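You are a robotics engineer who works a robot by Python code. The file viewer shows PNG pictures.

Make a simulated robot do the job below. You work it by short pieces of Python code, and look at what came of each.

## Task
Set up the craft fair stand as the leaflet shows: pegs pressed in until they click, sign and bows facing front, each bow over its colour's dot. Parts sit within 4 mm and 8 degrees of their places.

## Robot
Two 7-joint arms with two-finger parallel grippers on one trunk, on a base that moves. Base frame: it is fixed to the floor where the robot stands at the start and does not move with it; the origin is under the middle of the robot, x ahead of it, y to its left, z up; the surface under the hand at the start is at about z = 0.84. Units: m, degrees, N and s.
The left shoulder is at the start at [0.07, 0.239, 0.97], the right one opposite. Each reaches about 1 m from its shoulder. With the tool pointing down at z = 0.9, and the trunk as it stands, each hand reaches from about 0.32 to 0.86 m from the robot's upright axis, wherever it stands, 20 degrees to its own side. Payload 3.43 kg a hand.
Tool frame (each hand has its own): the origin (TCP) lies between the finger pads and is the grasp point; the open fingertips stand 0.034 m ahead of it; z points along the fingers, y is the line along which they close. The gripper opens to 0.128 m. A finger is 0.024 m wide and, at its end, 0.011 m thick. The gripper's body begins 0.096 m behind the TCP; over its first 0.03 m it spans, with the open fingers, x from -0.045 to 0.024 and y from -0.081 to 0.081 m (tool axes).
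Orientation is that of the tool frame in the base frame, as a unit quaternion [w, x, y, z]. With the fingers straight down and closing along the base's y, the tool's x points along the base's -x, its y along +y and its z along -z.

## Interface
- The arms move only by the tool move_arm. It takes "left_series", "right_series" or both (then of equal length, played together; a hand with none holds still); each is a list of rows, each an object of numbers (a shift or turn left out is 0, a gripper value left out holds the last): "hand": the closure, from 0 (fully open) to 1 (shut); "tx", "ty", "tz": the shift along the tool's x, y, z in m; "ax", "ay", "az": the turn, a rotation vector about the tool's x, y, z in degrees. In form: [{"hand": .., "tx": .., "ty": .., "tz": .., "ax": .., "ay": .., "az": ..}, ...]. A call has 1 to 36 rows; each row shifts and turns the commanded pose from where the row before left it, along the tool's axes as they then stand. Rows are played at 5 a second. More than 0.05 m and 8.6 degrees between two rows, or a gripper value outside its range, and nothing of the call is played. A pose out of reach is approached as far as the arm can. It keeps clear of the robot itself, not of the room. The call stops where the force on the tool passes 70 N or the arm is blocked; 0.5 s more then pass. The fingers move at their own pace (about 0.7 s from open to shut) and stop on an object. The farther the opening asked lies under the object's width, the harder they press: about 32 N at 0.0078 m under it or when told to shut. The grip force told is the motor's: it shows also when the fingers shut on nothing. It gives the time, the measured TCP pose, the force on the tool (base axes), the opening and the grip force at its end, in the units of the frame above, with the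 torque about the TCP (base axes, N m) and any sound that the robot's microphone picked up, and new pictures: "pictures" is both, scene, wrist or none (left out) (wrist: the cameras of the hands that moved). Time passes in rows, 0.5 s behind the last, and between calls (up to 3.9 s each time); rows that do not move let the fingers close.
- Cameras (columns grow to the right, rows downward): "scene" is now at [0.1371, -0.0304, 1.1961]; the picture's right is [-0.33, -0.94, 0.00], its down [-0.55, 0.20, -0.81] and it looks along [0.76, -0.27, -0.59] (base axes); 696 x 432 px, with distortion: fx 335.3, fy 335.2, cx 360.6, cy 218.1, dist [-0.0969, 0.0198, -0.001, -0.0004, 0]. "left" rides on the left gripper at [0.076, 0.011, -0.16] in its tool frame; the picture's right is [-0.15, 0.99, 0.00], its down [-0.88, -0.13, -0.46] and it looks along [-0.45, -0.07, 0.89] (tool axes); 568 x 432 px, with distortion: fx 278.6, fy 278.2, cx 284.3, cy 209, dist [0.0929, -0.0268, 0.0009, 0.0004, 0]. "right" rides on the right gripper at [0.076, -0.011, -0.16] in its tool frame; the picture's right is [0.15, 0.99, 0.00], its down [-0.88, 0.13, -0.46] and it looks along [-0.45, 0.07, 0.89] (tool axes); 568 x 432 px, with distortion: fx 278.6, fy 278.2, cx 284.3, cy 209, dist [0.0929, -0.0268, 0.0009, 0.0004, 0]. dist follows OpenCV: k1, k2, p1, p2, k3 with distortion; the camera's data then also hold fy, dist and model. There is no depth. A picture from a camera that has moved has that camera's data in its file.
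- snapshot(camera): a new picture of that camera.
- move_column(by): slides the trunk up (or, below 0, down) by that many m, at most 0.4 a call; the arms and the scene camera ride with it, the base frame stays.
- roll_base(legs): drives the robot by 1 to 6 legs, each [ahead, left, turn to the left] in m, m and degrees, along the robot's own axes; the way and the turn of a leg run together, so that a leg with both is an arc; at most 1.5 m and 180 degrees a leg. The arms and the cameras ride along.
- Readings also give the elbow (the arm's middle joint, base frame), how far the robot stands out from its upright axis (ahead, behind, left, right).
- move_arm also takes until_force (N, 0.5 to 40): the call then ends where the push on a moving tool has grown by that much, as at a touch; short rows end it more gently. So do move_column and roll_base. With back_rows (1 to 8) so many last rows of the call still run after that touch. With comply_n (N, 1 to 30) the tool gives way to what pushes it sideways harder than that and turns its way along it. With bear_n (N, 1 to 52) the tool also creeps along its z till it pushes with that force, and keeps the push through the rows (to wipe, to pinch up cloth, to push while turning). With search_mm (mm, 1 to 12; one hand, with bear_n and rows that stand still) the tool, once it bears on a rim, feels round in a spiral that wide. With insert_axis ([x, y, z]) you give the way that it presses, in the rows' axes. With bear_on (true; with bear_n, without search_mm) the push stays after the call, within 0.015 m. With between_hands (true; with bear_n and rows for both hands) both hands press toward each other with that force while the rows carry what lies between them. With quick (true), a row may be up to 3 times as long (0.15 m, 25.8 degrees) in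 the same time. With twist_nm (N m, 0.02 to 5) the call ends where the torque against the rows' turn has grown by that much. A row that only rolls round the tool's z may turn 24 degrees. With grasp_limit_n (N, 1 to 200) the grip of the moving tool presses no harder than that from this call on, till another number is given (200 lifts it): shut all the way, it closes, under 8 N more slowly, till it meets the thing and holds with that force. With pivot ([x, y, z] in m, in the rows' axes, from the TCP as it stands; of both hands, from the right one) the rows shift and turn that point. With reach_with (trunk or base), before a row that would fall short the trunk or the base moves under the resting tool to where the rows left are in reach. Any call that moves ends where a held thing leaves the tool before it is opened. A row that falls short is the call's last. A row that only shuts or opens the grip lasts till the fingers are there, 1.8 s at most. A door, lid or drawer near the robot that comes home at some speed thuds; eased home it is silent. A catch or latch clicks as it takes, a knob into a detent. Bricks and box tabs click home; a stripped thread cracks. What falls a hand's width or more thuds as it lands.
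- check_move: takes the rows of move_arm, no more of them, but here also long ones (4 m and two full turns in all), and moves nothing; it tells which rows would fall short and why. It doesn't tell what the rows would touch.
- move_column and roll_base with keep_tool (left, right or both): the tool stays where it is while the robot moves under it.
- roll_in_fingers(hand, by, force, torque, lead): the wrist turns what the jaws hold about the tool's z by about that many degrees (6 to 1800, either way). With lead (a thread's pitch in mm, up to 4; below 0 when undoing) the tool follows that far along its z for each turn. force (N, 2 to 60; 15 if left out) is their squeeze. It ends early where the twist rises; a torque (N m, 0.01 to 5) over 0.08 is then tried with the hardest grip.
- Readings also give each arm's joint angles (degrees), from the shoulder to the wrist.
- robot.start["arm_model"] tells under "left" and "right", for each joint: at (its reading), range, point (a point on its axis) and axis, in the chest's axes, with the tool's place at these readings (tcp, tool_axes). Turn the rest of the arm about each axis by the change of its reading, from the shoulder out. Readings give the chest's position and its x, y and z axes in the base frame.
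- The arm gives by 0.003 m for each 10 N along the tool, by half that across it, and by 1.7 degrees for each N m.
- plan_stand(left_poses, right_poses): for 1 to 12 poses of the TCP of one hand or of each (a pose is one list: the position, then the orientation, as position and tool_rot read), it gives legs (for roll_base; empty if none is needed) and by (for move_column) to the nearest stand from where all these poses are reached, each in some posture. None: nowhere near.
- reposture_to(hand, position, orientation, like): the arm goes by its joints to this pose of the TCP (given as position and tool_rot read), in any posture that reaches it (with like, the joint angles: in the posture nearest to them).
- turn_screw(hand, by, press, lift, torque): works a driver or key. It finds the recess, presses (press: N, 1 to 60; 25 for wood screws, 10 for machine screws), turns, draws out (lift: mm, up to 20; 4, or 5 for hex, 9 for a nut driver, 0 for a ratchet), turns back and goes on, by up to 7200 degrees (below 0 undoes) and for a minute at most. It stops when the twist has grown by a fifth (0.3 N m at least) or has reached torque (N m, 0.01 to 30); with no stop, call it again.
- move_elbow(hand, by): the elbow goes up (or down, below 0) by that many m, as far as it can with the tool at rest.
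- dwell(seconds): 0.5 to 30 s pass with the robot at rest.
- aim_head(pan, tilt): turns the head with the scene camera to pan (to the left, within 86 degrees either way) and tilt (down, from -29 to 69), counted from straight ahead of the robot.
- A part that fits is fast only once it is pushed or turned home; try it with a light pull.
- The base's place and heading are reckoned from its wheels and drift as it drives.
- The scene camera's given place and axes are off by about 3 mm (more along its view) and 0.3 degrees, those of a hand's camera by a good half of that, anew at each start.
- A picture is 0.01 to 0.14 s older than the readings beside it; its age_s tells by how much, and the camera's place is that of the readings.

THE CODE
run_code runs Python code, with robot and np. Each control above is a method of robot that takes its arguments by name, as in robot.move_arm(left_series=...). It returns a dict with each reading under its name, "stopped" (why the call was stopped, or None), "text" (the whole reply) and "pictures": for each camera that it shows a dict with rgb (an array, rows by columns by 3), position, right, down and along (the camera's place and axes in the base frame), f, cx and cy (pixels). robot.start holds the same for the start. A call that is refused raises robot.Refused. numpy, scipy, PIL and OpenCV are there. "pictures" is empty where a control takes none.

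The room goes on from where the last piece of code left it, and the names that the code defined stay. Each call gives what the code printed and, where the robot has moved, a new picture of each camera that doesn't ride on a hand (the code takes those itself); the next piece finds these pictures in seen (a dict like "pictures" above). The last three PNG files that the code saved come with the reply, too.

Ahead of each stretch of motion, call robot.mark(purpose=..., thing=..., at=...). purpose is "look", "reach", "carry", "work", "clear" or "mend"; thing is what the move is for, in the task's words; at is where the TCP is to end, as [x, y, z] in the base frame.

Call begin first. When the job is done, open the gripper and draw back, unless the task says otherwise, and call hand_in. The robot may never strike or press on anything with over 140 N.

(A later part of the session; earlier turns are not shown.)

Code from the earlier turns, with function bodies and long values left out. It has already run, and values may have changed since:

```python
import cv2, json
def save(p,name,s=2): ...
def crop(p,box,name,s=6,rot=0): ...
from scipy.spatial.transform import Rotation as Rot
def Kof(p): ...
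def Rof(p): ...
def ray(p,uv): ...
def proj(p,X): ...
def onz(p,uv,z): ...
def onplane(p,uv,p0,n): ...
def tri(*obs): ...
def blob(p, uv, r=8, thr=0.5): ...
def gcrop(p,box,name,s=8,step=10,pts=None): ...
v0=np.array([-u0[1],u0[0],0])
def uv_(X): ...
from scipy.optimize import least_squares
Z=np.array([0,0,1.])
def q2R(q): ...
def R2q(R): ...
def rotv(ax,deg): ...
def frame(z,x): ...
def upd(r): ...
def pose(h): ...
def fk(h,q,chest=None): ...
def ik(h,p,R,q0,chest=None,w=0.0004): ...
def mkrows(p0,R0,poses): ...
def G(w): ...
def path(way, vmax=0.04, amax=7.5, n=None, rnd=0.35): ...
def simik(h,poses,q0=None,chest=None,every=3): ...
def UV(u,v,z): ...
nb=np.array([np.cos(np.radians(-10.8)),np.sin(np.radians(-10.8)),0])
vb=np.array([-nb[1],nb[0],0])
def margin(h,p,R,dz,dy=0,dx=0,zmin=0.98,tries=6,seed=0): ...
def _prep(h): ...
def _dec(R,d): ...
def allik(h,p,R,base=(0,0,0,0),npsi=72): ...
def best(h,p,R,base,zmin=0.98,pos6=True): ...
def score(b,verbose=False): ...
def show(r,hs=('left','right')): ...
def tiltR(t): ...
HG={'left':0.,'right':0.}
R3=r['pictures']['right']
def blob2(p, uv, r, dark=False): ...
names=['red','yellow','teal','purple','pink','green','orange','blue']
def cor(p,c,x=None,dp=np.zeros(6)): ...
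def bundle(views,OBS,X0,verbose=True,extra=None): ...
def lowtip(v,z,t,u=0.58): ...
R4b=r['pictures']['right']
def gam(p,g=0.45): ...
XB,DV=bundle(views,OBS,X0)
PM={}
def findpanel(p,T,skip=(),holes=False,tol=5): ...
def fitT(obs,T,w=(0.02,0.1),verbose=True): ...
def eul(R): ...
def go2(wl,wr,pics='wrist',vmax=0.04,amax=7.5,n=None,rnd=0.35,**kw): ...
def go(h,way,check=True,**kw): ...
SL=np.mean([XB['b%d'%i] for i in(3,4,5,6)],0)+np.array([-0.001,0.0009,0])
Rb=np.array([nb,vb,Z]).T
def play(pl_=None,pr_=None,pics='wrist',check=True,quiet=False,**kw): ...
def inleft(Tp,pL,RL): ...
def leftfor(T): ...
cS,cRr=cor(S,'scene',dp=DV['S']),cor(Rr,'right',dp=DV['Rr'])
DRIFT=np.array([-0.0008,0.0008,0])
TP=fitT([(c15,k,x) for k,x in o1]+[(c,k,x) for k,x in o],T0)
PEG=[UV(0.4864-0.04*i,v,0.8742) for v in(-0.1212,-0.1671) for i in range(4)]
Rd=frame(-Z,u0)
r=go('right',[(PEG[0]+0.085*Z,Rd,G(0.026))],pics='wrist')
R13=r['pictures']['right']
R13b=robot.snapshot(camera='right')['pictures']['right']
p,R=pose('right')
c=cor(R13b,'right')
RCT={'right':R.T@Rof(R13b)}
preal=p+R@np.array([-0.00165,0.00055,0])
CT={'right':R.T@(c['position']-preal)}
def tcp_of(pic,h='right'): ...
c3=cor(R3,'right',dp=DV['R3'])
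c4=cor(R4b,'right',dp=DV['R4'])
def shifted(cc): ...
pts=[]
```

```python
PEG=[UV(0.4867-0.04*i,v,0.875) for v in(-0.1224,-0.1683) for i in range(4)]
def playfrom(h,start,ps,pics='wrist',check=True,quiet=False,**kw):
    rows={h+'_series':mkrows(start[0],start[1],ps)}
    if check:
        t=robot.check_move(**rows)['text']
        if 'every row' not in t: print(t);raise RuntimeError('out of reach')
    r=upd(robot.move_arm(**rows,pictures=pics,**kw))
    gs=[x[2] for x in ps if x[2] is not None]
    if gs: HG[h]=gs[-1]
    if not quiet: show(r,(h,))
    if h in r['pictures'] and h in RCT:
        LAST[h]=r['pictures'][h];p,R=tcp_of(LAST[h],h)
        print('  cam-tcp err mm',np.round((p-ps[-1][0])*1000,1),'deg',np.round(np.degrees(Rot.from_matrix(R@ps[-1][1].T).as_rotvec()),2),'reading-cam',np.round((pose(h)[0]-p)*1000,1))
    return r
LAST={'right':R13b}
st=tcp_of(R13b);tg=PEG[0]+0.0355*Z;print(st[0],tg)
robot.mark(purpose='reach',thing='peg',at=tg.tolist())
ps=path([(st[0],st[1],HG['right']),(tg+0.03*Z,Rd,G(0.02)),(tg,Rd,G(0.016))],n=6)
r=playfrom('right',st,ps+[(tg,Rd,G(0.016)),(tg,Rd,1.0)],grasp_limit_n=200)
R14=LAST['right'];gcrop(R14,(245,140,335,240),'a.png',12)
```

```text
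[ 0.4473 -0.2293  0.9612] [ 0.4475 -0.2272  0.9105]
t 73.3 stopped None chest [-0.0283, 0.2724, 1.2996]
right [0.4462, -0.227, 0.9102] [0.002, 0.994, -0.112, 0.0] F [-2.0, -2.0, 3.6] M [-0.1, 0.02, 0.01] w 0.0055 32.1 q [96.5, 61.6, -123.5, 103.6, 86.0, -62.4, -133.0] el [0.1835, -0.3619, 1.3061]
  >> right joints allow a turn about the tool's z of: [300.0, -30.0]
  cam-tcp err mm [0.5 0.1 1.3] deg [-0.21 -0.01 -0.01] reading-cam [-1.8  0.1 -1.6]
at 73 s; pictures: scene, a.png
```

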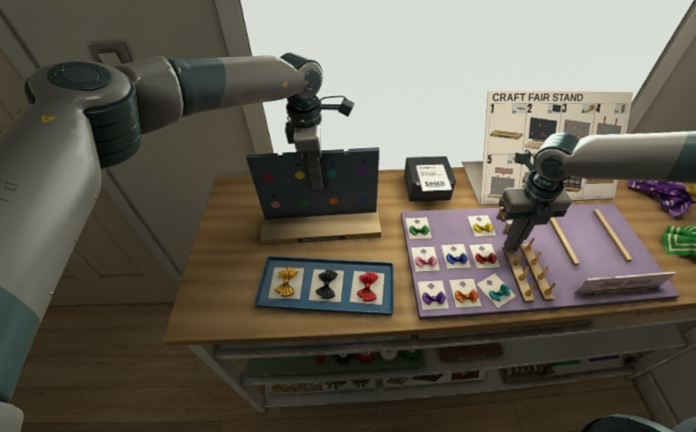

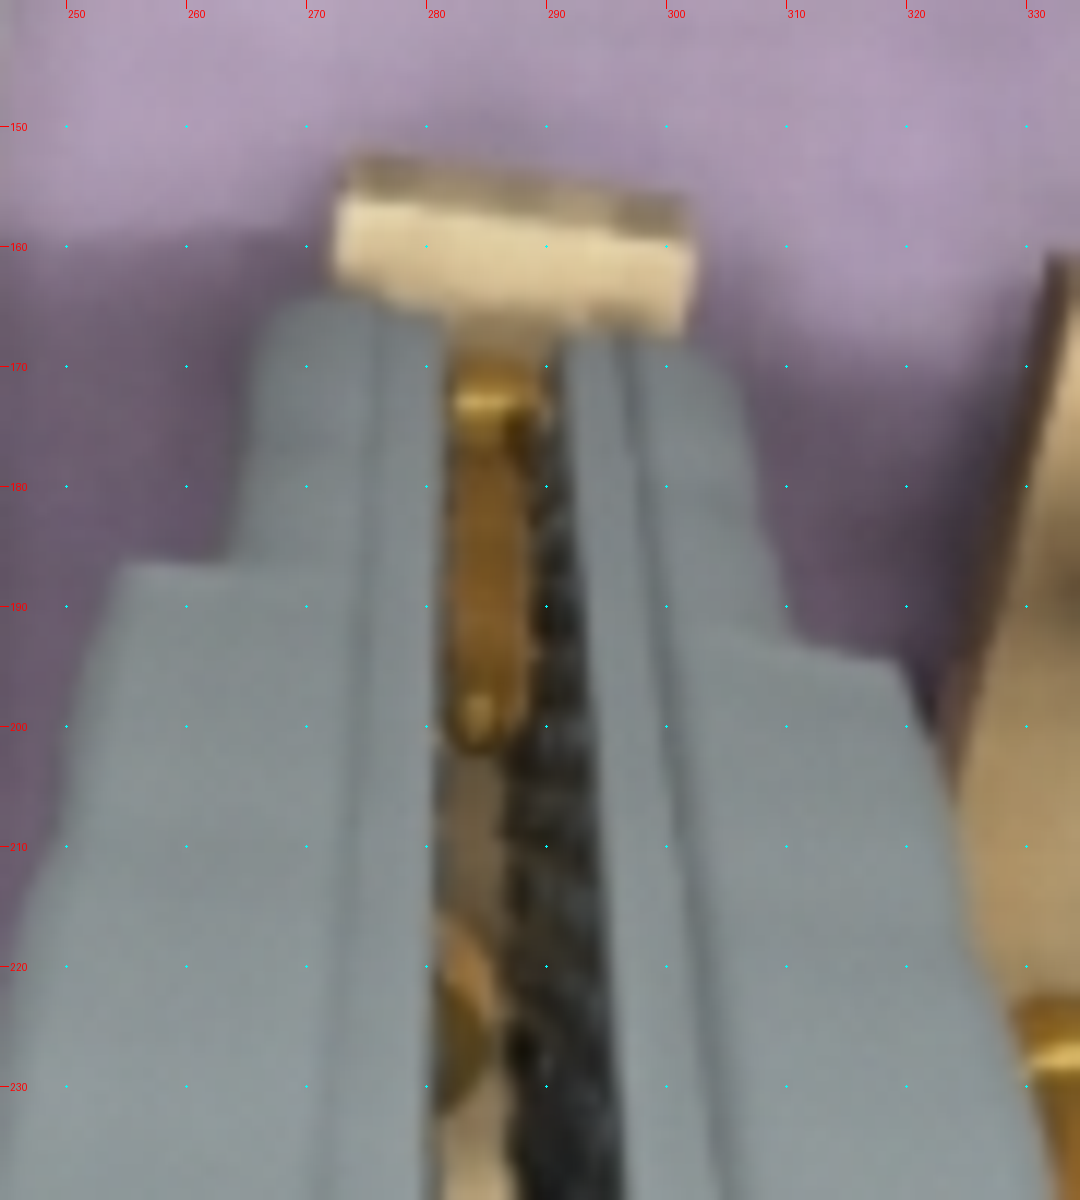

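```python
def intool(pic,uv,z,h='right'):
    p,R=tcp_of(pic,h);return R.T@(onplane(cor(pic,h),uv,p+z*R[:,2],R[:,2])-p)
print(intool(R14,(284.5,201.3),0.002),intool(R14,(285.8,169),0.0435))
Rh=frame(nb,Z)
def holep(k): return TP[0]+TP[1]@PM['h'+k]
def carry_path(st,k,off=0.078):
    tg=holep(k)-off*nb;up=st[0]+0.045*Z
    mid=0.45*up+0.55*(tg-0.04*nb);mid[2]=max(mid[2],1.0)
    return path([(st[0],st[1],1),(up,st[1],1),(mid,rotv(vb,-50)@st[1],1),(tg-0.03*nb+0.005*Z,Rh,1),(tg,Rh,1)],rnd=0.45),tg
st=tcp_of(R14);ps,tg=carry_path(st,'orange')
robot.mark(purpose='carry',thing='peg',at=tg.tolist())
r=playfrom('right',st,ps,pics='wrist');show(r,('left',))
R15=LAST['right'];save(R15,'a.png',3)
```

```text
[-0.0006  0.0001  0.002 ] [0.0066 0.0001 0.0435]
t 77.7 stopped None chest [-0.028, 0.2736, 1.2994]
right [0.6023, 0.1629, 0.9427] [0.063, 0.705, -0.066, 0.703] F [-1.0, 0.4, -0.7] M [0.01, 0.0, -0.03] w 0.0055 31.8 q [61.2, 14.9, -113.7, 102.1, -31.6, -102.0, -68.3] el [0.3563, -0.1006, 1.0827]
  >> right joints allow a turn about the tool's z of: [290.0, -140.0]
  cam-tcp err mm [-2.2  1.5 -0.4] deg [ 0.35 -0.01  0.25] reading-cam [ 1.7 -0.7  0. ]
t 77.7 stopped None chest [-0.028, 0.2736, 1.2994]
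left [0.6921, 0.1798, 0.9966] [-0.017, -0.636, 0.771, -0.015] F [-0.8, -0.9, 21.8] M [0.02, 0.22, 0.08] w 0.0117 32.1 q [93.7, 6.0, -110.1, 60.3, -75.0, 72.8, -41.7] el [0.5, 0.4589, 1.3159]
  >> right joints allow a turn about the tool's z of: [290.0, -140.0]
at 78 s; pictures: scene, a.png
```

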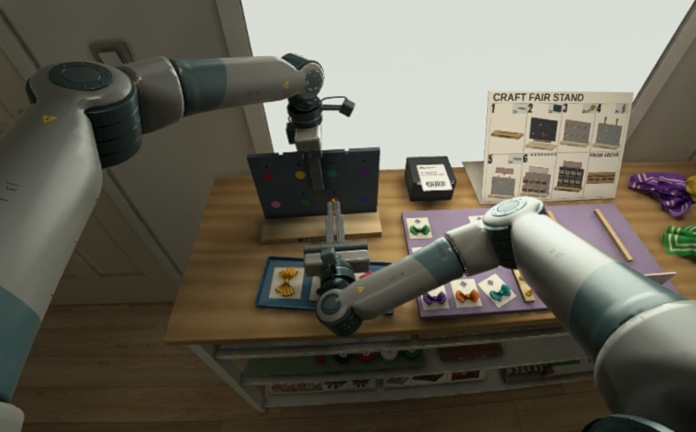

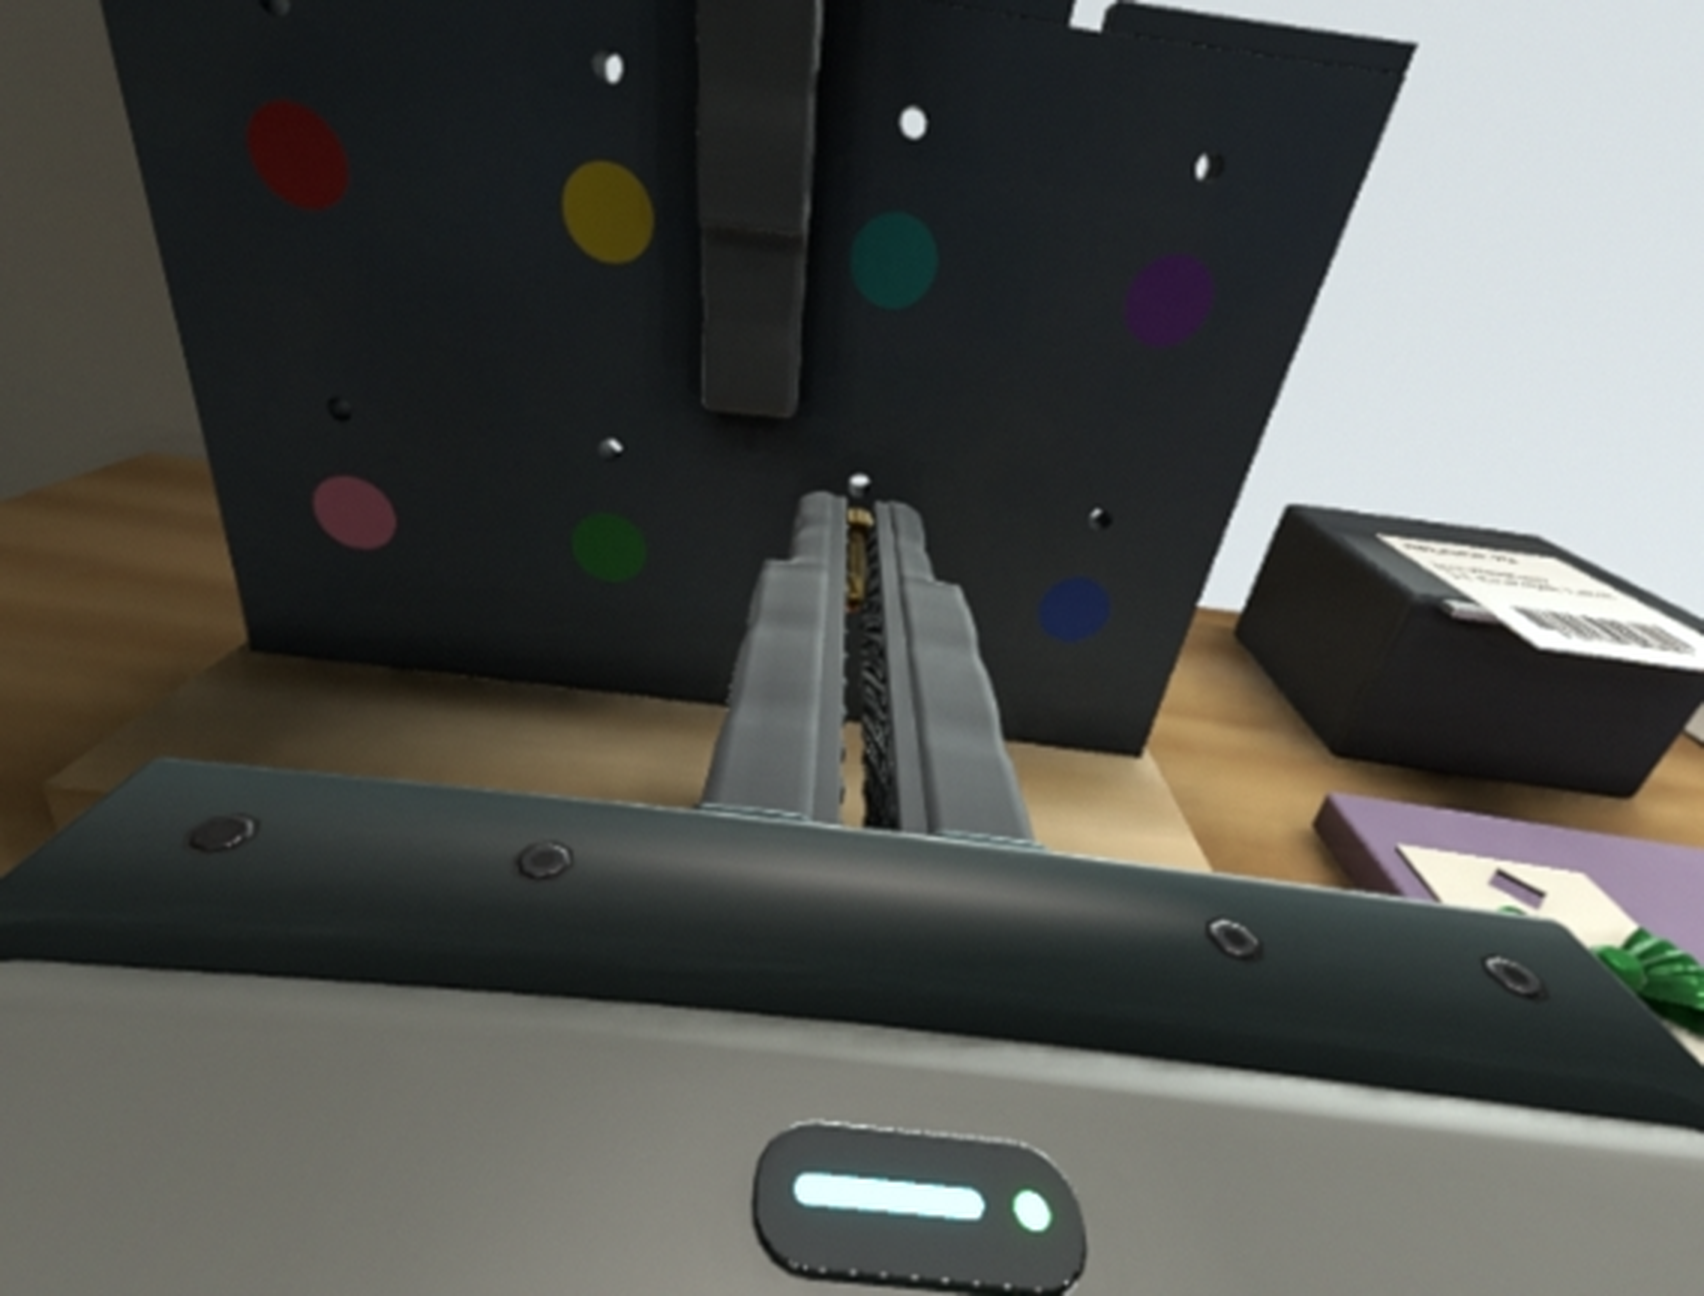

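```python
DOTR=0.0115
def polyc(q):
    x,y=q[:,0],q[:,1];x1,y1=np.roll(x,-1),np.roll(y,-1);cr=x*y1-x1*y;A=cr.sum()/2
    return np.array([((x+x1)*cr).sum(),((y+y1)*cr).sum()])/(6*A),abs(A)
TH=np.linspace(0,2*np.pi,32,endpoint=False)
def circ(p,T,m,r): return proj(p,T[0]+(m+r*np.c_[0*TH,np.cos(TH),np.sin(TH)])@T[1].T)
def pmask(shape,q,o):
    m=np.zeros(shape,np.uint8);cv2.fillPoly(m,[np.round((q-o)*16).astype(np.int32)],1,shift=4);return m>0
def dots(p,T,skip=(),verbose=False):
    a=p['rgb'].astype(float);out=[]
    for k in names:
        if k in skip: continue
        m=PM['d'+k];qo=circ(p,T,m,0.018);qm=circ(p,T,m,0.015);qi=circ(p,T,m,0.006);sh=np.zeros(2);ok=True
        for it in range(3):
            lo=np.floor((qo+sh).min(0)).astype(int)-1;hi=np.ceil((qo+sh).max(0)).astype(int)+2
            if lo.min()<0 or hi[0]>a.shape[1] or hi[1]>a.shape[0]: ok=False;break
            w=a[lo[1]:hi[1],lo[0]:hi[0]];Mo,Mm,Mi=[pmask(w.shape[:2],q+sh,lo) for q in(qo,qm,qi)]
            bg=np.median(w[Mo&~Mm],0);fg=np.median(w[Mi],0);d=fg-bg
            dc=d-d.mean()*0.6
            if np.linalg.norm(d-d.mean())<8: ok=False;break
            al=np.clip((((w-bg)@dc)/(d@dc)-0.25)/0.5,0,1)*Mm
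            ys,xs=np.mgrid[lo[1]:hi[1],lo[0]:hi[0]];c=np.array([(xs*al).sum(),(ys*al).sum()])/al.sum()
            pc,A=polyc(circ(p,T,m,DOTR));sh=c-pc
        if not ok: continue
        ratio=al.sum()/A
        if verbose: print(k,np.round(c,2),np.round(sh,2),round(ratio,3))
        if abs(ratio-1)<0.10: out.append((p,'d'+k,c-(pc-proj(p,T[0]+T[1]@m)[0])))
    return out
def aim(pic,k,h='right',skip=(),verbose=False):
    c=cor(pic,h);o=dots(c,TP,skip,verbose);T=fitT(o,TP,w=(0.004,0.01))
    p,R=tcp_of(pic,h);hp=T[0]+T[1]@PM['h'+k]
    print('panel',Rb.T@(T[0]-SL),eul(T[1]),'hole in tool mm',np.round(R.T@(hp-p)*1000,2),'axis in tool',np.round(R.T@T[1][:,0],4))
    return T,hp
T,hp=aim(R15,'orange',verbose=True)
c=cor(R15,'right')
gcrop(gam(R15,0.7),(262,145,312,210),'a.png',18,pts=proj(c,[hp]))
gcrop(gam(R15,0.7),(280,20,330,65),'b.png',18,pts=proj(c,[T[0]+T[1]@PM['hteal']]))
```

```text
red [98.75 51.26] [-2.32 -1.51] 0.948
yellow [202.09  70.24] [-0.94 -1.09] 0.952
teal [297.75  86.36] [ 0.65 -0.65] 0.936
purple [389.21  99.65] [ 1.47 -0.47] 0.942
pink [117.68 170.32] [-1.65 -0.17] 0.959
green [202.52 182.  ] [-0.75  0.11] 0.92
orange [288.38 193.22] [6.95 0.87] 0.864
blue [357.62 202.76] [0.63 0.47] 0.932
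fit n 7 rms px 0.09 max 0.25 sd [0.62 0.21 0.12 0.09 0.31 0.24]
panel [-0.0069 -0.0009 -0.001 ] [-11.     0.08  -0.07] hole in tool mm [ 1.15  1.37 78.04] axis in tool [-0.0005  0.0078  1.    ]
at 78 s; pictures: a.png, b.png
```

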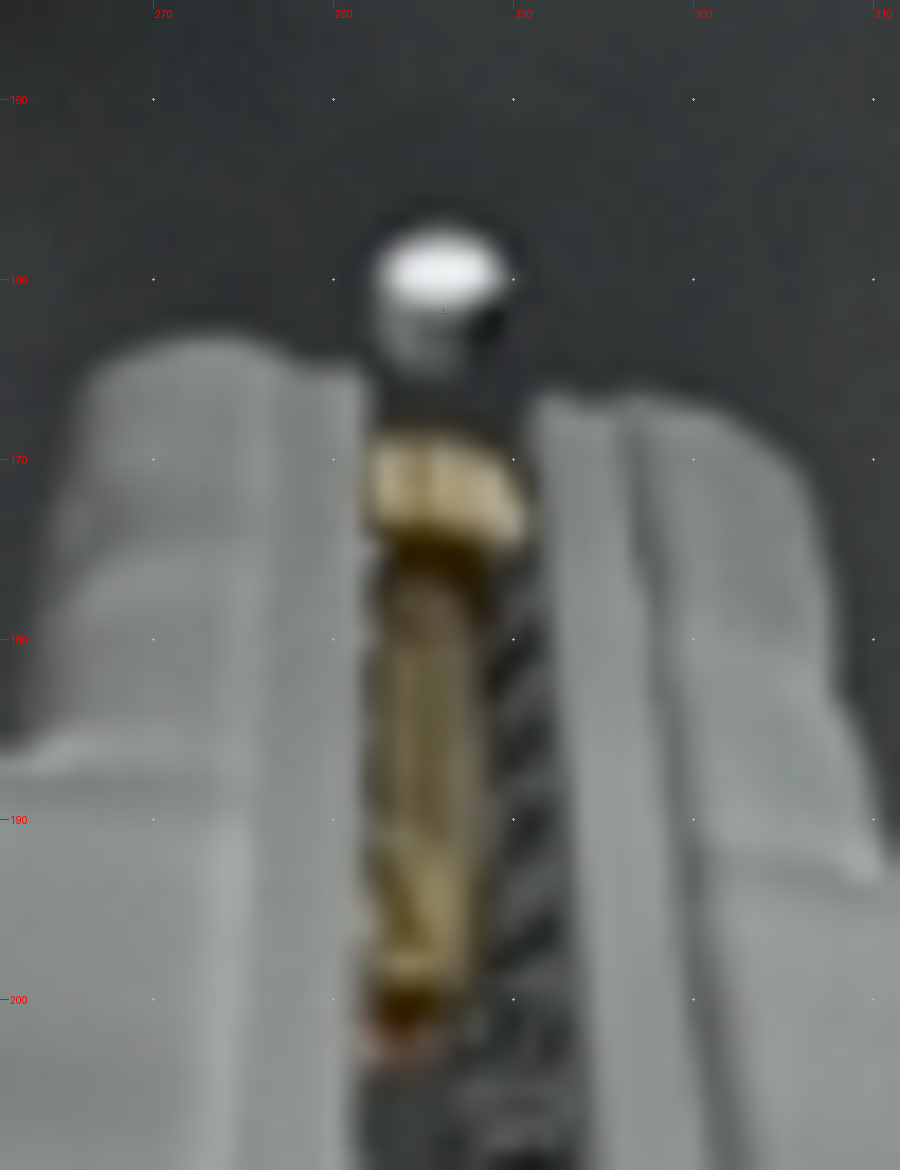

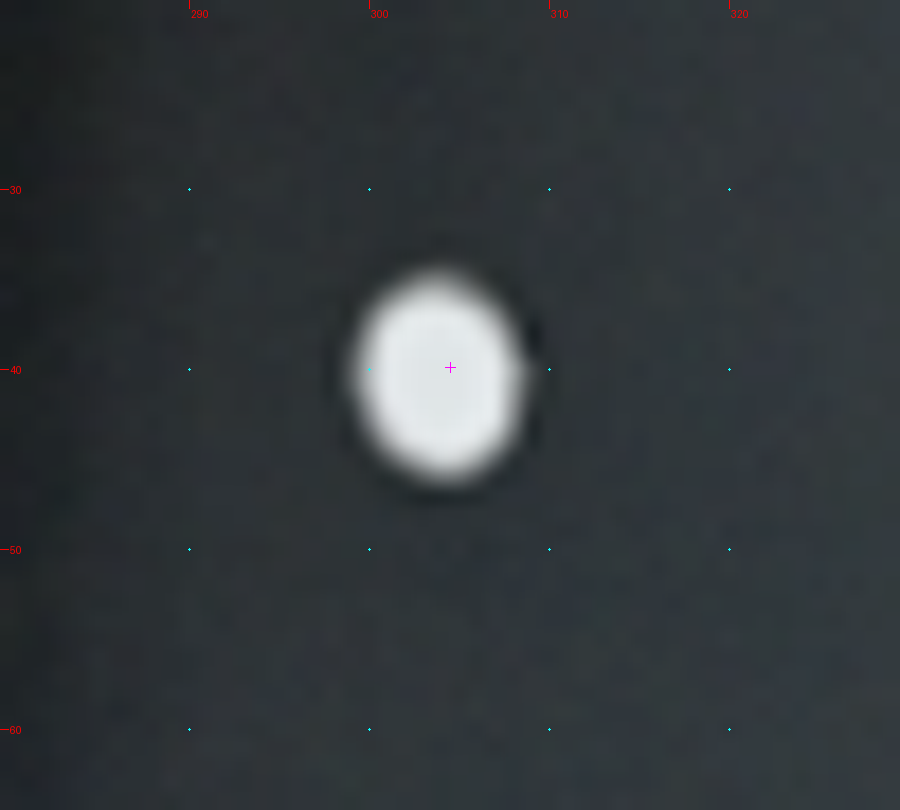

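```python
DOTR=0.0111
st=tcp_of(R15);ax=T[1][:,0];Rin=frame(ax,Z)
ps=[(hp-d*ax,Rin,None) for d in [0.073,0.066,0.061,0.058,0.056,0.054,0.052,0.050,0.048,0.046,0.044,0.042]]
robot.mark(purpose='carry',thing='peg',at=(hp-0.043*ax).tolist())
r=playfrom('right',st,ps,until_force=6);show(r,('left',))
R16=LAST['right'];T2,hp2=aim(R16,'orange',skip=('orange',))
gcrop(gam(R16,0.7),(262,145,312,210),'a.png',18,pts=proj(cor(R16,'right'),[hp2]))
```

```text
t 80.7 stopped stopped in row 12 (right hand): the force on the tool changed by as much as was asked; the commanded pose now lies on the row's line, as far along as the tool got chest [-0.0276, 0.2737, 1.2994]
right [0.6331, 0.1566, 0.9438] [0.066, 0.704, -0.069, 0.703] F [2.8, -0.2, -0.5] M [0.03, -0.02, 0.06] w 0.0055 32.0 q [62.0, 14.9, -112.0, 97.9, -30.3, -97.7, -67.4] el [0.3576, -0.1029, 1.0914]
  >> right joints allow a turn about the tool's z of: [290.0, -140.0]
  >> stopped in row 12 (right hand): the force on the tool changed by as much as was asked; the commanded pose now lies on the row's line, as far along as the tool got
  cam-tcp err mm [-5.6 -1.  -0.9] deg [ 0.4   0.   -0.14] reading-cam [2.8 1.6 1. ]
t 80.7 stopped stopped in row 12 (right hand): the force on the tool changed by as much as was asked; the commanded pose now lies on the row's line, as far along as the tool got chest [-0.0276, 0.2737, 1.2994]
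left [0.6921, 0.1798, 0.9966] [-0.017, -0.636, 0.771, -0.016] F [-2.2, -1.1, 22.1] M [0.09, 0.19, 0.09] w 0.0117 31.9 q [93.7, 6.0, -110.1, 60.4, -75.0, 72.7, -41.6] el [0.4967, 0.4593, 1.3159]
  >> right joints allow a turn about the tool's z of: [290.0, -140.0]
  >> stopped in row 12 (right hand): the force on the tool changed by as much as was asked; the commanded pose now lies on the row's line, as far along as the tool got
fit n 7 rms px 0.08 max 0.22 sd [0.5  0.18 0.11 0.08 0.25 0.19]
panel [-0.0078 -0.0028 -0.0017] [-11.09   0.18  -0.04] hole in tool mm [ 0.26 -0.25 46.46] axis in tool [-0.0003 -0.0008  1.    ]
at 81 s; pictures: scene, a.png
```

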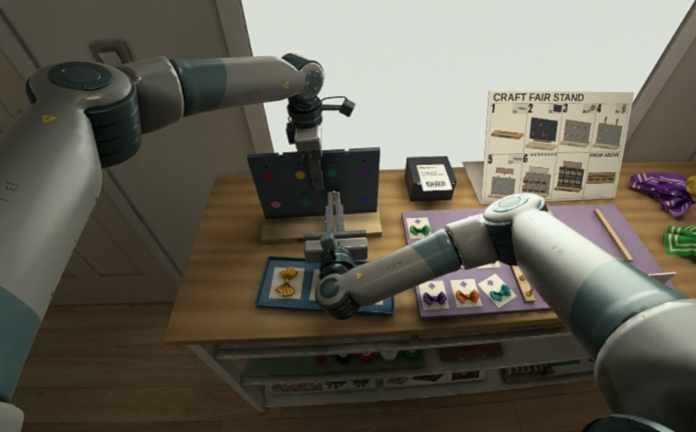

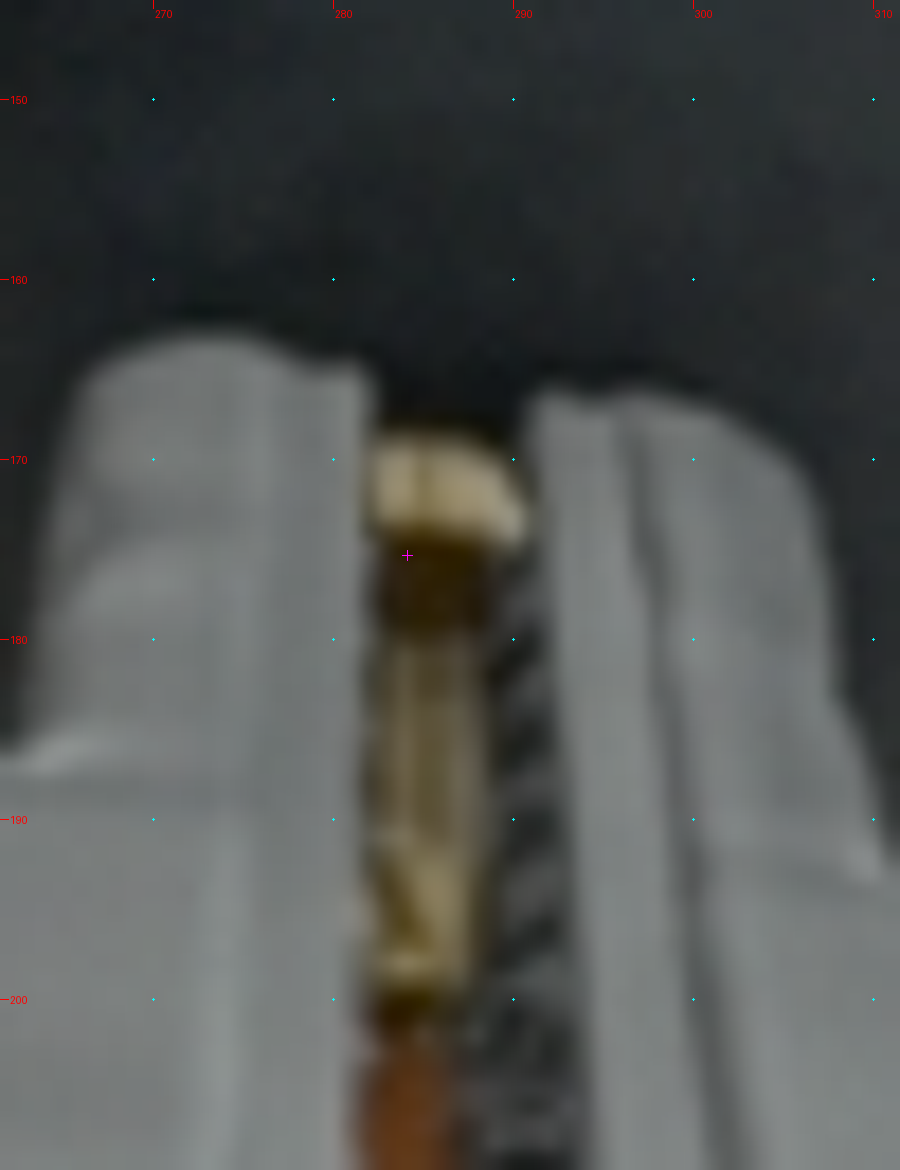

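```python
robot.mark(purpose='work',thing='peg',at=(hp-0.043*ax).tolist())
r=upd(robot.move_arm(right_series=[{'tz':0}]*6,bear_n=15,pictures='wrist'));show(r)
R17=r['pictures']['right'];LAST['right']=R17;T2,hp2=aim(R17,'orange',skip=('orange',))
gcrop(gam(R17,0.7),(262,145,312,210),'a.png',18,pts=proj(cor(R17,'right'),[hp2]))
```

```text
t 82.1 stopped None chest [-0.0289, 0.2735, 1.2981]
left [0.691, 0.1804, 0.9958] [-0.019, -0.637, 0.771, -0.014] F [4.9, -2.7, 20.1] M [0.14, 0.36, 0.11] w 0.0117 31.9 q [93.5, 5.7, -110.1, 59.5, -74.8, 73.0, -42.1] el [0.4996, 0.46, 1.3128]
right [0.6395, 0.1552, 0.9442] [0.066, 0.705, -0.071, 0.702] F [-13.8, 1.0, 1.6] M [0.0, -0.04, -0.05] w 0.0055 32.1 q [62.0, 14.8, -111.7, 96.9, -30.0, -96.7, -67.3] el [0.3579, -0.1003, 1.0896]
  >> right joints allow a turn about the tool's z of: [290.0, -140.0]
  >> heard: snap
fit n 7 rms px 0.06 max 0.17 sd [0.48 0.18 0.11 0.08 0.24 0.18]
panel [-0.0058 -0.0006  0.0001] [-10.85   0.29   0.06] hole in tool mm [ 0.64 -0.12 42.15] axis in tool [-0.0009 -0.004   1.    ]
at 82 s; pictures: scene, a.png
```

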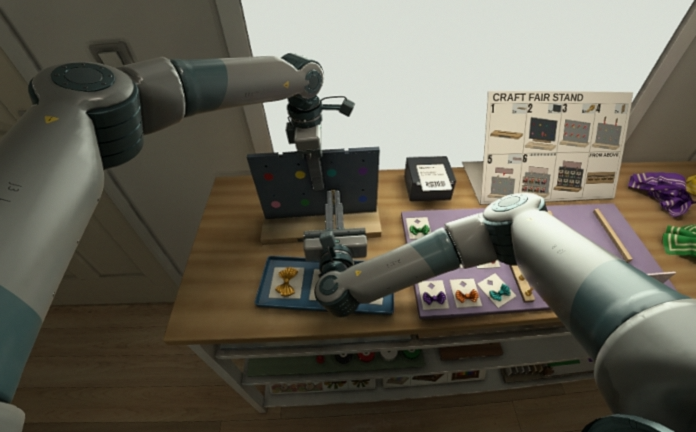

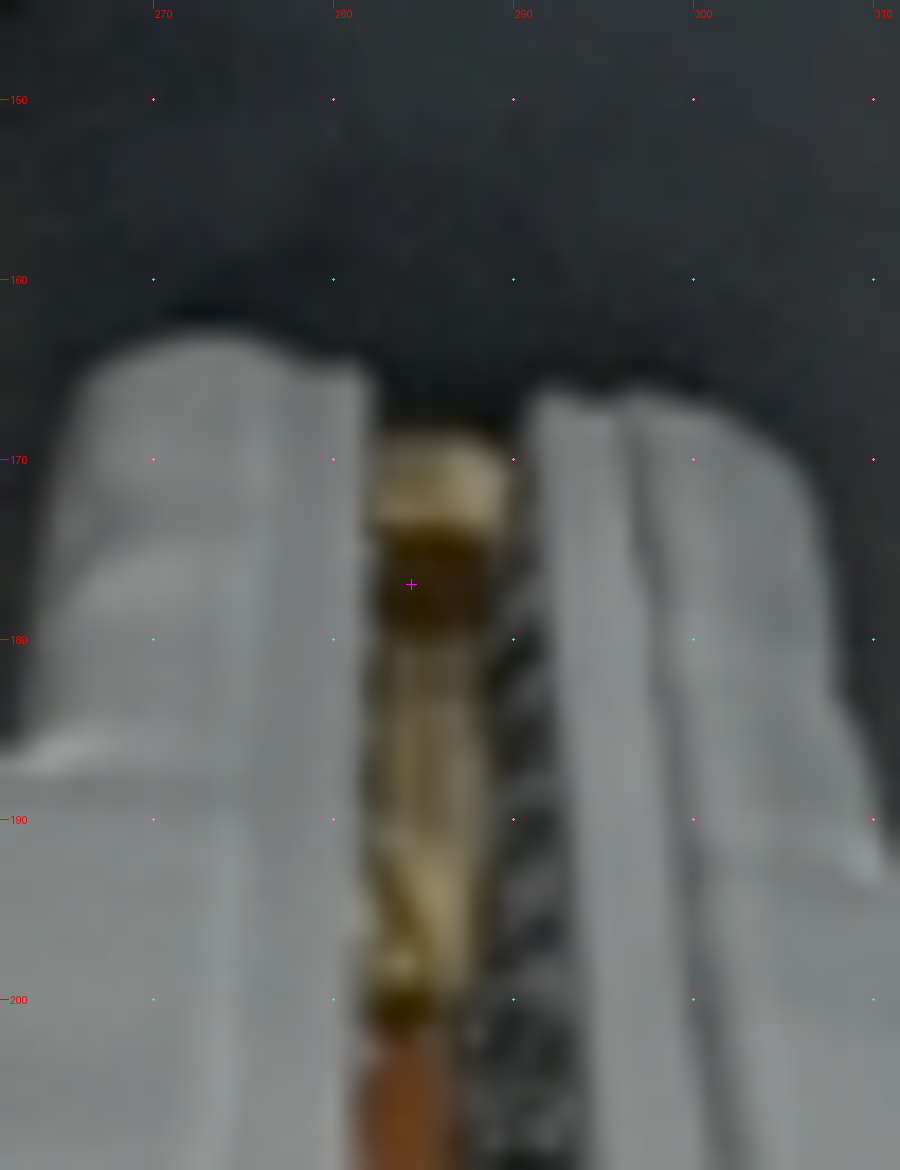

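```python
robot.mark(purpose='work',thing='peg',at=(hp-0.046*ax).tolist())
r=upd(robot.move_arm(right_series=[{'tz':-0.002}]*2+[{'tz':-0.001}]*4+[{'tz':0}]*2,pictures='wrist'));show(r)
R18=r['pictures']['right'];LAST['right']=R18;T2,hp2=aim(R18,'orange',skip=('orange',))
```

```text
t 83.8 stopped None chest [-0.0259, 0.2753, 1.2991]
left [0.6915, 0.181, 0.997] [-0.017, -0.637, 0.77, -0.015] F [-1.8, -0.6, 21.0] M [0.09, 0.13, 0.14] w 0.0117 32.1 q [93.8, 6.0, -110.2, 60.5, -75.1, 72.7, -41.4] el [0.4986, 0.4593, 1.314]
right [0.6391, 0.1551, 0.9442] [0.066, 0.705, -0.07, 0.703] F [4.2, 0.4, -0.2] M [0.03, 0.02, 0.05] w 0.0055 32.6 q [61.9, 15.0, -111.6, 97.3, -30.3, -96.9, -67.4] el [0.359, -0.1028, 1.0911]
  >> right joints allow a turn about the tool's z of: [290.0, -140.0]
fit n 7 rms px 0.07 max 0.21 sd [0.48 0.18 0.11 0.08 0.24 0.18]
panel [-0.0057 -0.0016 -0.0009] [-10.86   0.12  -0.01] hole in tool mm [ 0.65 -0.27 42.14] axis in tool [ 0.0011 -0.0019  1.    ]
at 84 s; pictures: scene
```

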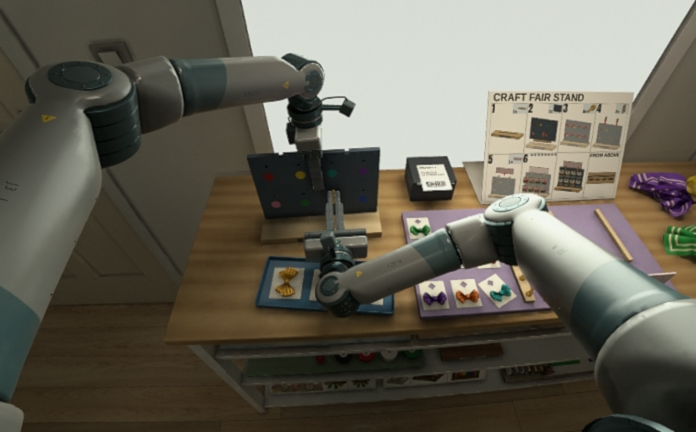

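```python
def rim(pic):
    a=pic['rgb'].astype(float)[158:190,284:289];g=(a[...,0]-a[...,2]).mean(1);m=np.percentile(g[5:20],85);i=np.argmax(g>0.5*m)
    return 158+i-1+(0.5*m-g[i-1])/(g[i]-g[i-1])
RIM0=rim(R15);print(RIM0,rim(R16),rim(R17))
ZC=0.8605
def cardholes(pic,ref=None,h='right'):
    c=cor(pic,h);out={};p,R=tcp_of(pic,h)
    for k in names:
        X=(XB['c'+k]+DRIFT) if ref is None else ref.get(k)
        if X is None: continue
        X=np.r_[X[:2],ZC];dist=(X-c['position'])@c['along']
        if dist<0.05: continue
        uv=proj(c,X)[0]
        if not(15<uv[0]<550 and 15<uv[1]<245): continue
        if uv[1]>150 and abs(uv[0]-286)<45+0.45*(uv[1]-160): continue
        b=blob2(pic,uv,c['f']/dist*0.0095,dark=True)
        if b is not None and np.linalg.norm(b-uv)<6: out[k]=onz(c,b,ZC)
    return out
CH=cardholes(R13b);print({k:uv_(v) for k,v in CH.items()})
for k in names:
    if k not in CH: CH[k]=np.r_[(XB['c'+k]+DRIFT-0.0008*v0)[:2],ZC]
def regi(pic,ref,h='right'):
    o=cardholes(pic,ref,h);d=np.array([o[k]-ref[k] for k in o])
    print('  reg',list(o),np.round(d[:,:2]*1000,1).tolist() if len(d) else None)
    return np.median(d,0) if len(d) else np.zeros(3)
def to_peg(i):
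    st=tcp_of(LAST['right']);p,R=st;tg=PEG[i]+0.085*Z;back=p-0.055*R[:,2]
    mid=0.5*back+0.5*tg;mid[2]=max(mid[2],1.0)
    robot.mark(purpose='clear',thing='peg',at=back.tolist())
    ps=[(p,R,G(0.016)),(p,R,G(0.016))]+path([(p,R,G(0.016)),(back,R,G(0.018)),(mid,rotv(vb,45)@R,G(0.024)),(tg+0.015*Z,Rd,G(0.024)),(tg,Rd,G(0.024))],rnd=0.45)
    robot.mark(purpose='reach',thing='peg',at=tg.tolist())
    return playfrom('right',st,ps)
r=to_peg(1);d=regi(LAST['right'],CH)
c=cor(LAST['right'],'right');gcrop(LAST['right'],(220,90,400,270),'b.png',6,pts=proj(c,[x+d for x in PEG]+[x+d+0.035*Z for x in PEG]))
```

```text
169.22533333333334 169.175 169.25471698113208
{'red': array([ 0.5017, -0.0603,  0.8605]), 'teal': array([ 0.4065, -0.0505,  0.8605]), 'purple': array([0.4071, 0.083 , 0.8605]), 'pink': array([0.5025, 0.0834, 0.8605]), 'orange': array([0.4071, 0.0113, 0.8605]), 'blue': array([0.5053, 0.0088, 0.8605])}
t 88.9 stopped None chest [-0.0297, 0.2729, 1.3006]
right [0.4074, -0.2164, 0.9623] [0.003, 0.994, -0.111, 0.0] F [0.7, -0.1, 0.8] M [-0.02, 0.0, -0.06] w 0.0242 0.0 q [84.0, 70.2, -98.9, 113.9, 81.7, -77.8, -130.3] el [0.1238, -0.3825, 1.2755]
  >> right joints allow a turn about the tool's z of: [300.0, -40.0]
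  cam-tcp err mm [0.3 1.3 2.8] deg [-0.31  0.05 -0.15] reading-cam [-1.4  0.6 -0.5]
  reg ['red', 'teal', 'purple', 'pink', 'orange', 'blue'] [[1.9, 0.2], [1.4, 0.5], [1.6, 1.4], [2.2, 1.4], [1.5, 1.1], [2.0, 0.9]]
at 89 s; pictures: scene, b.png
```

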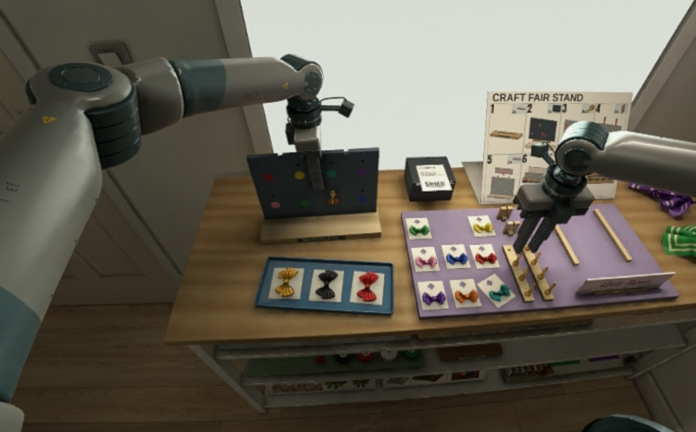

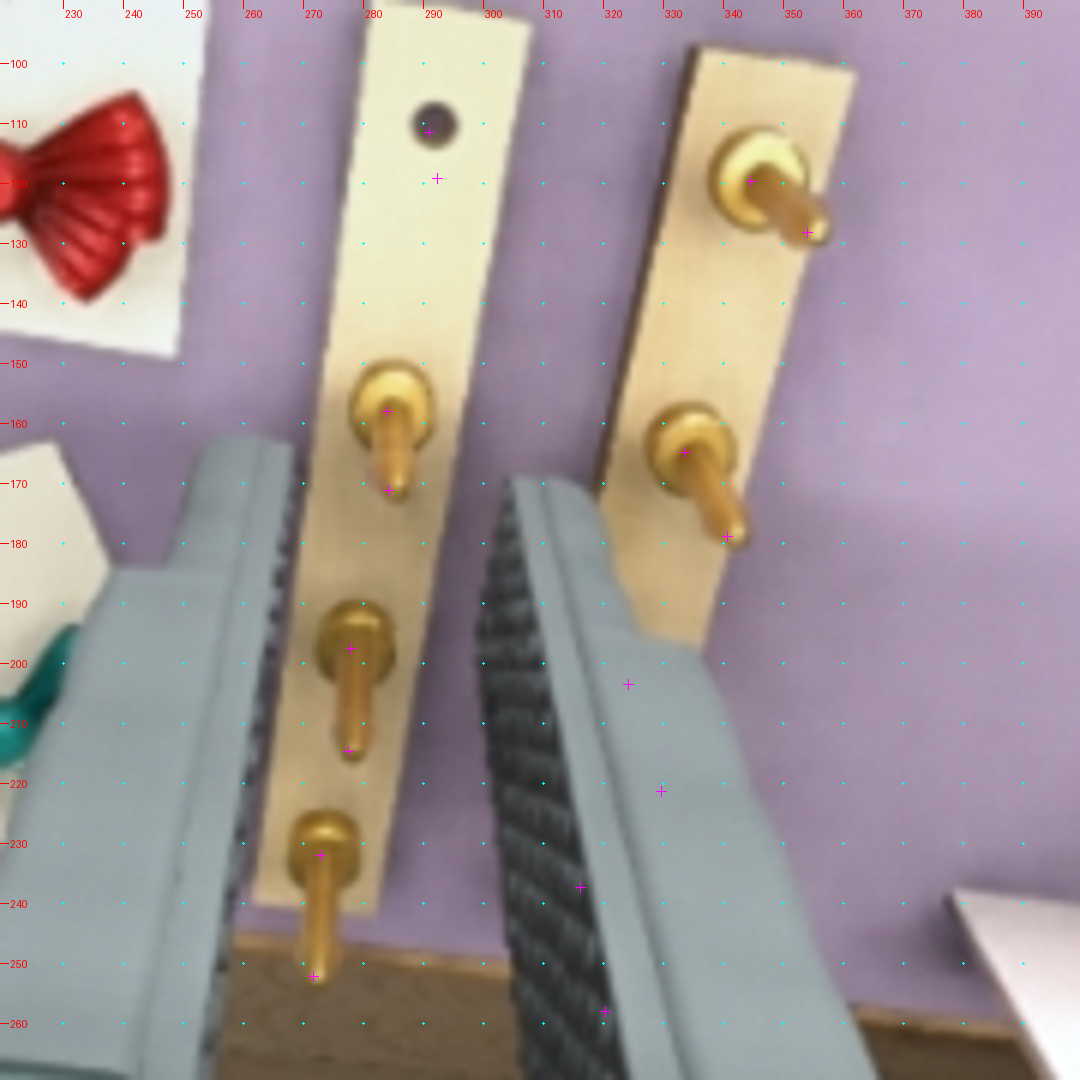

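```python
def regi(pic,ref,h='right'):
    o=cardholes(pic,ref,h);c=cor(pic,h)
    if len(o)<2: print('  reg: too few');return np.zeros(3)
    uv=proj(c,[o[k] for k in o]);X=np.array([ref[k] for k in o])
    s=least_squares(lambda d:np.r_[(proj(c,X+d)-uv).ravel()/0.25,d/0.0015],np.zeros(3),loss='soft_l1',x_scale=0.001)
    print('  reg',len(o),np.round(s.x*1000,1),'res',np.round(abs(s.fun[:-3]).max()*0.25,2));return s.x
d=regi(LAST['right'],CH);print(proj(c,[PEG[1]+d,PEG[1]+d+0.035*Z]))
def grab_peg(i):
    d=regi(LAST['right'],CH);st=tcp_of(LAST['right']);tg=PEG[i]+d+0.036*Z
    robot.mark(purpose='reach',thing='peg',at=tg.tolist())
    ps=path([(st[0],st[1],HG['right']),(tg+0.03*Z,Rd,G(0.02)),(tg,Rd,G(0.016))],n=5)
    r=playfrom('right',st,ps+[(tg,Rd,G(0.016)),(tg,Rd,1.0)])
    assert 0.0045<r['right_width']<0.007 and r['stopped'] is None
def carry_peg(k):
    st=tcp_of(LAST['right']);ps,tg=carry_path(st,k,0.075)
    robot.mark(purpose='carry',thing='peg',at=tg.tolist())
    r=playfrom('right',st,ps);assert r['stopped'] is None
    print('  left',r['left_position'],r['left_contact_force'])
    T,hp=aim(LAST['right'],k,skip=tuple(DONE)+(k,));print('  rim',rim(LAST['right'])-RIM0)
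    return T,hp
DONE=['orange']
TP=(SL+Rb@np.array([-0.0062,-0.0012,-0.0009]),rotv(Z,-0.1)@Rb)
grab_peg(1);T,hp=carry_peg('blue');save(LAST['right'],'a.png',2)
```

```text
reg 6 [2.  0.  1.8] res 0.21
[[285.1572 158.2424]
 [285.5293 171.5675]]
  reg 6 [2.  0.  1.8] res 0.21
t 91.3 stopped None chest [-0.0298, 0.273, 1.3006]
right [0.409, -0.2178, 0.9134] [0.001, 0.994, -0.111, 0.0] F [0.1, 0.8, 1.4] M [0.04, -0.01, 0.01] w 0.0053 32.5 q [79.0, 68.8, -100.2, 111.2, 78.3, -72.7, -130.5] el [0.1285, -0.3781, 1.258]
  >> right joints allow a turn about the tool's z of: [300.0, -40.0]
  cam-tcp err mm [-3.1 -0.4  2.6] deg [-0.19  0.08 -0.06] reading-cam [ 1.6  0.9 -1.9]
t 95.0 stopped None chest [-0.0266, 0.2745, 1.2978]
right [0.5918, 0.0915, 0.9419] [0.064, 0.703, -0.065, 0.705] F [0.2, 0.4, -0.5] M [0.01, 0.0, -0.02] w 0.0053 31.6 q [58.1, 25.6, -110.1, 107.3, -38.1, -96.7, -69.9] el [0.3122, -0.1724, 1.0766]
  >> right joints allow a turn about the tool's z of: [300.0, -130.0]
  cam-tcp err mm [ 1.1 -0.2 -3.3] deg [ 0.21 -0.19  0.26] reading-cam [0.3 0.8 1.5]
  left [0.6916, 0.1809, 0.997] [-0.8, -1.1, 20.9]
fit n 4 rms px 0.09 max 0.16 sd [0.91 0.31 0.16 0.12 0.36 0.51]
panel [-0.0049 -0.0008 -0.0024] [-10.72   0.1    0.04] hole in tool mm [ 1.61 -0.01 75.62] axis in tool [-0.0043  0.0032  1.    ]
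  rim -0.6640430107526925
at 95 s; pictures: scene, a.png
```

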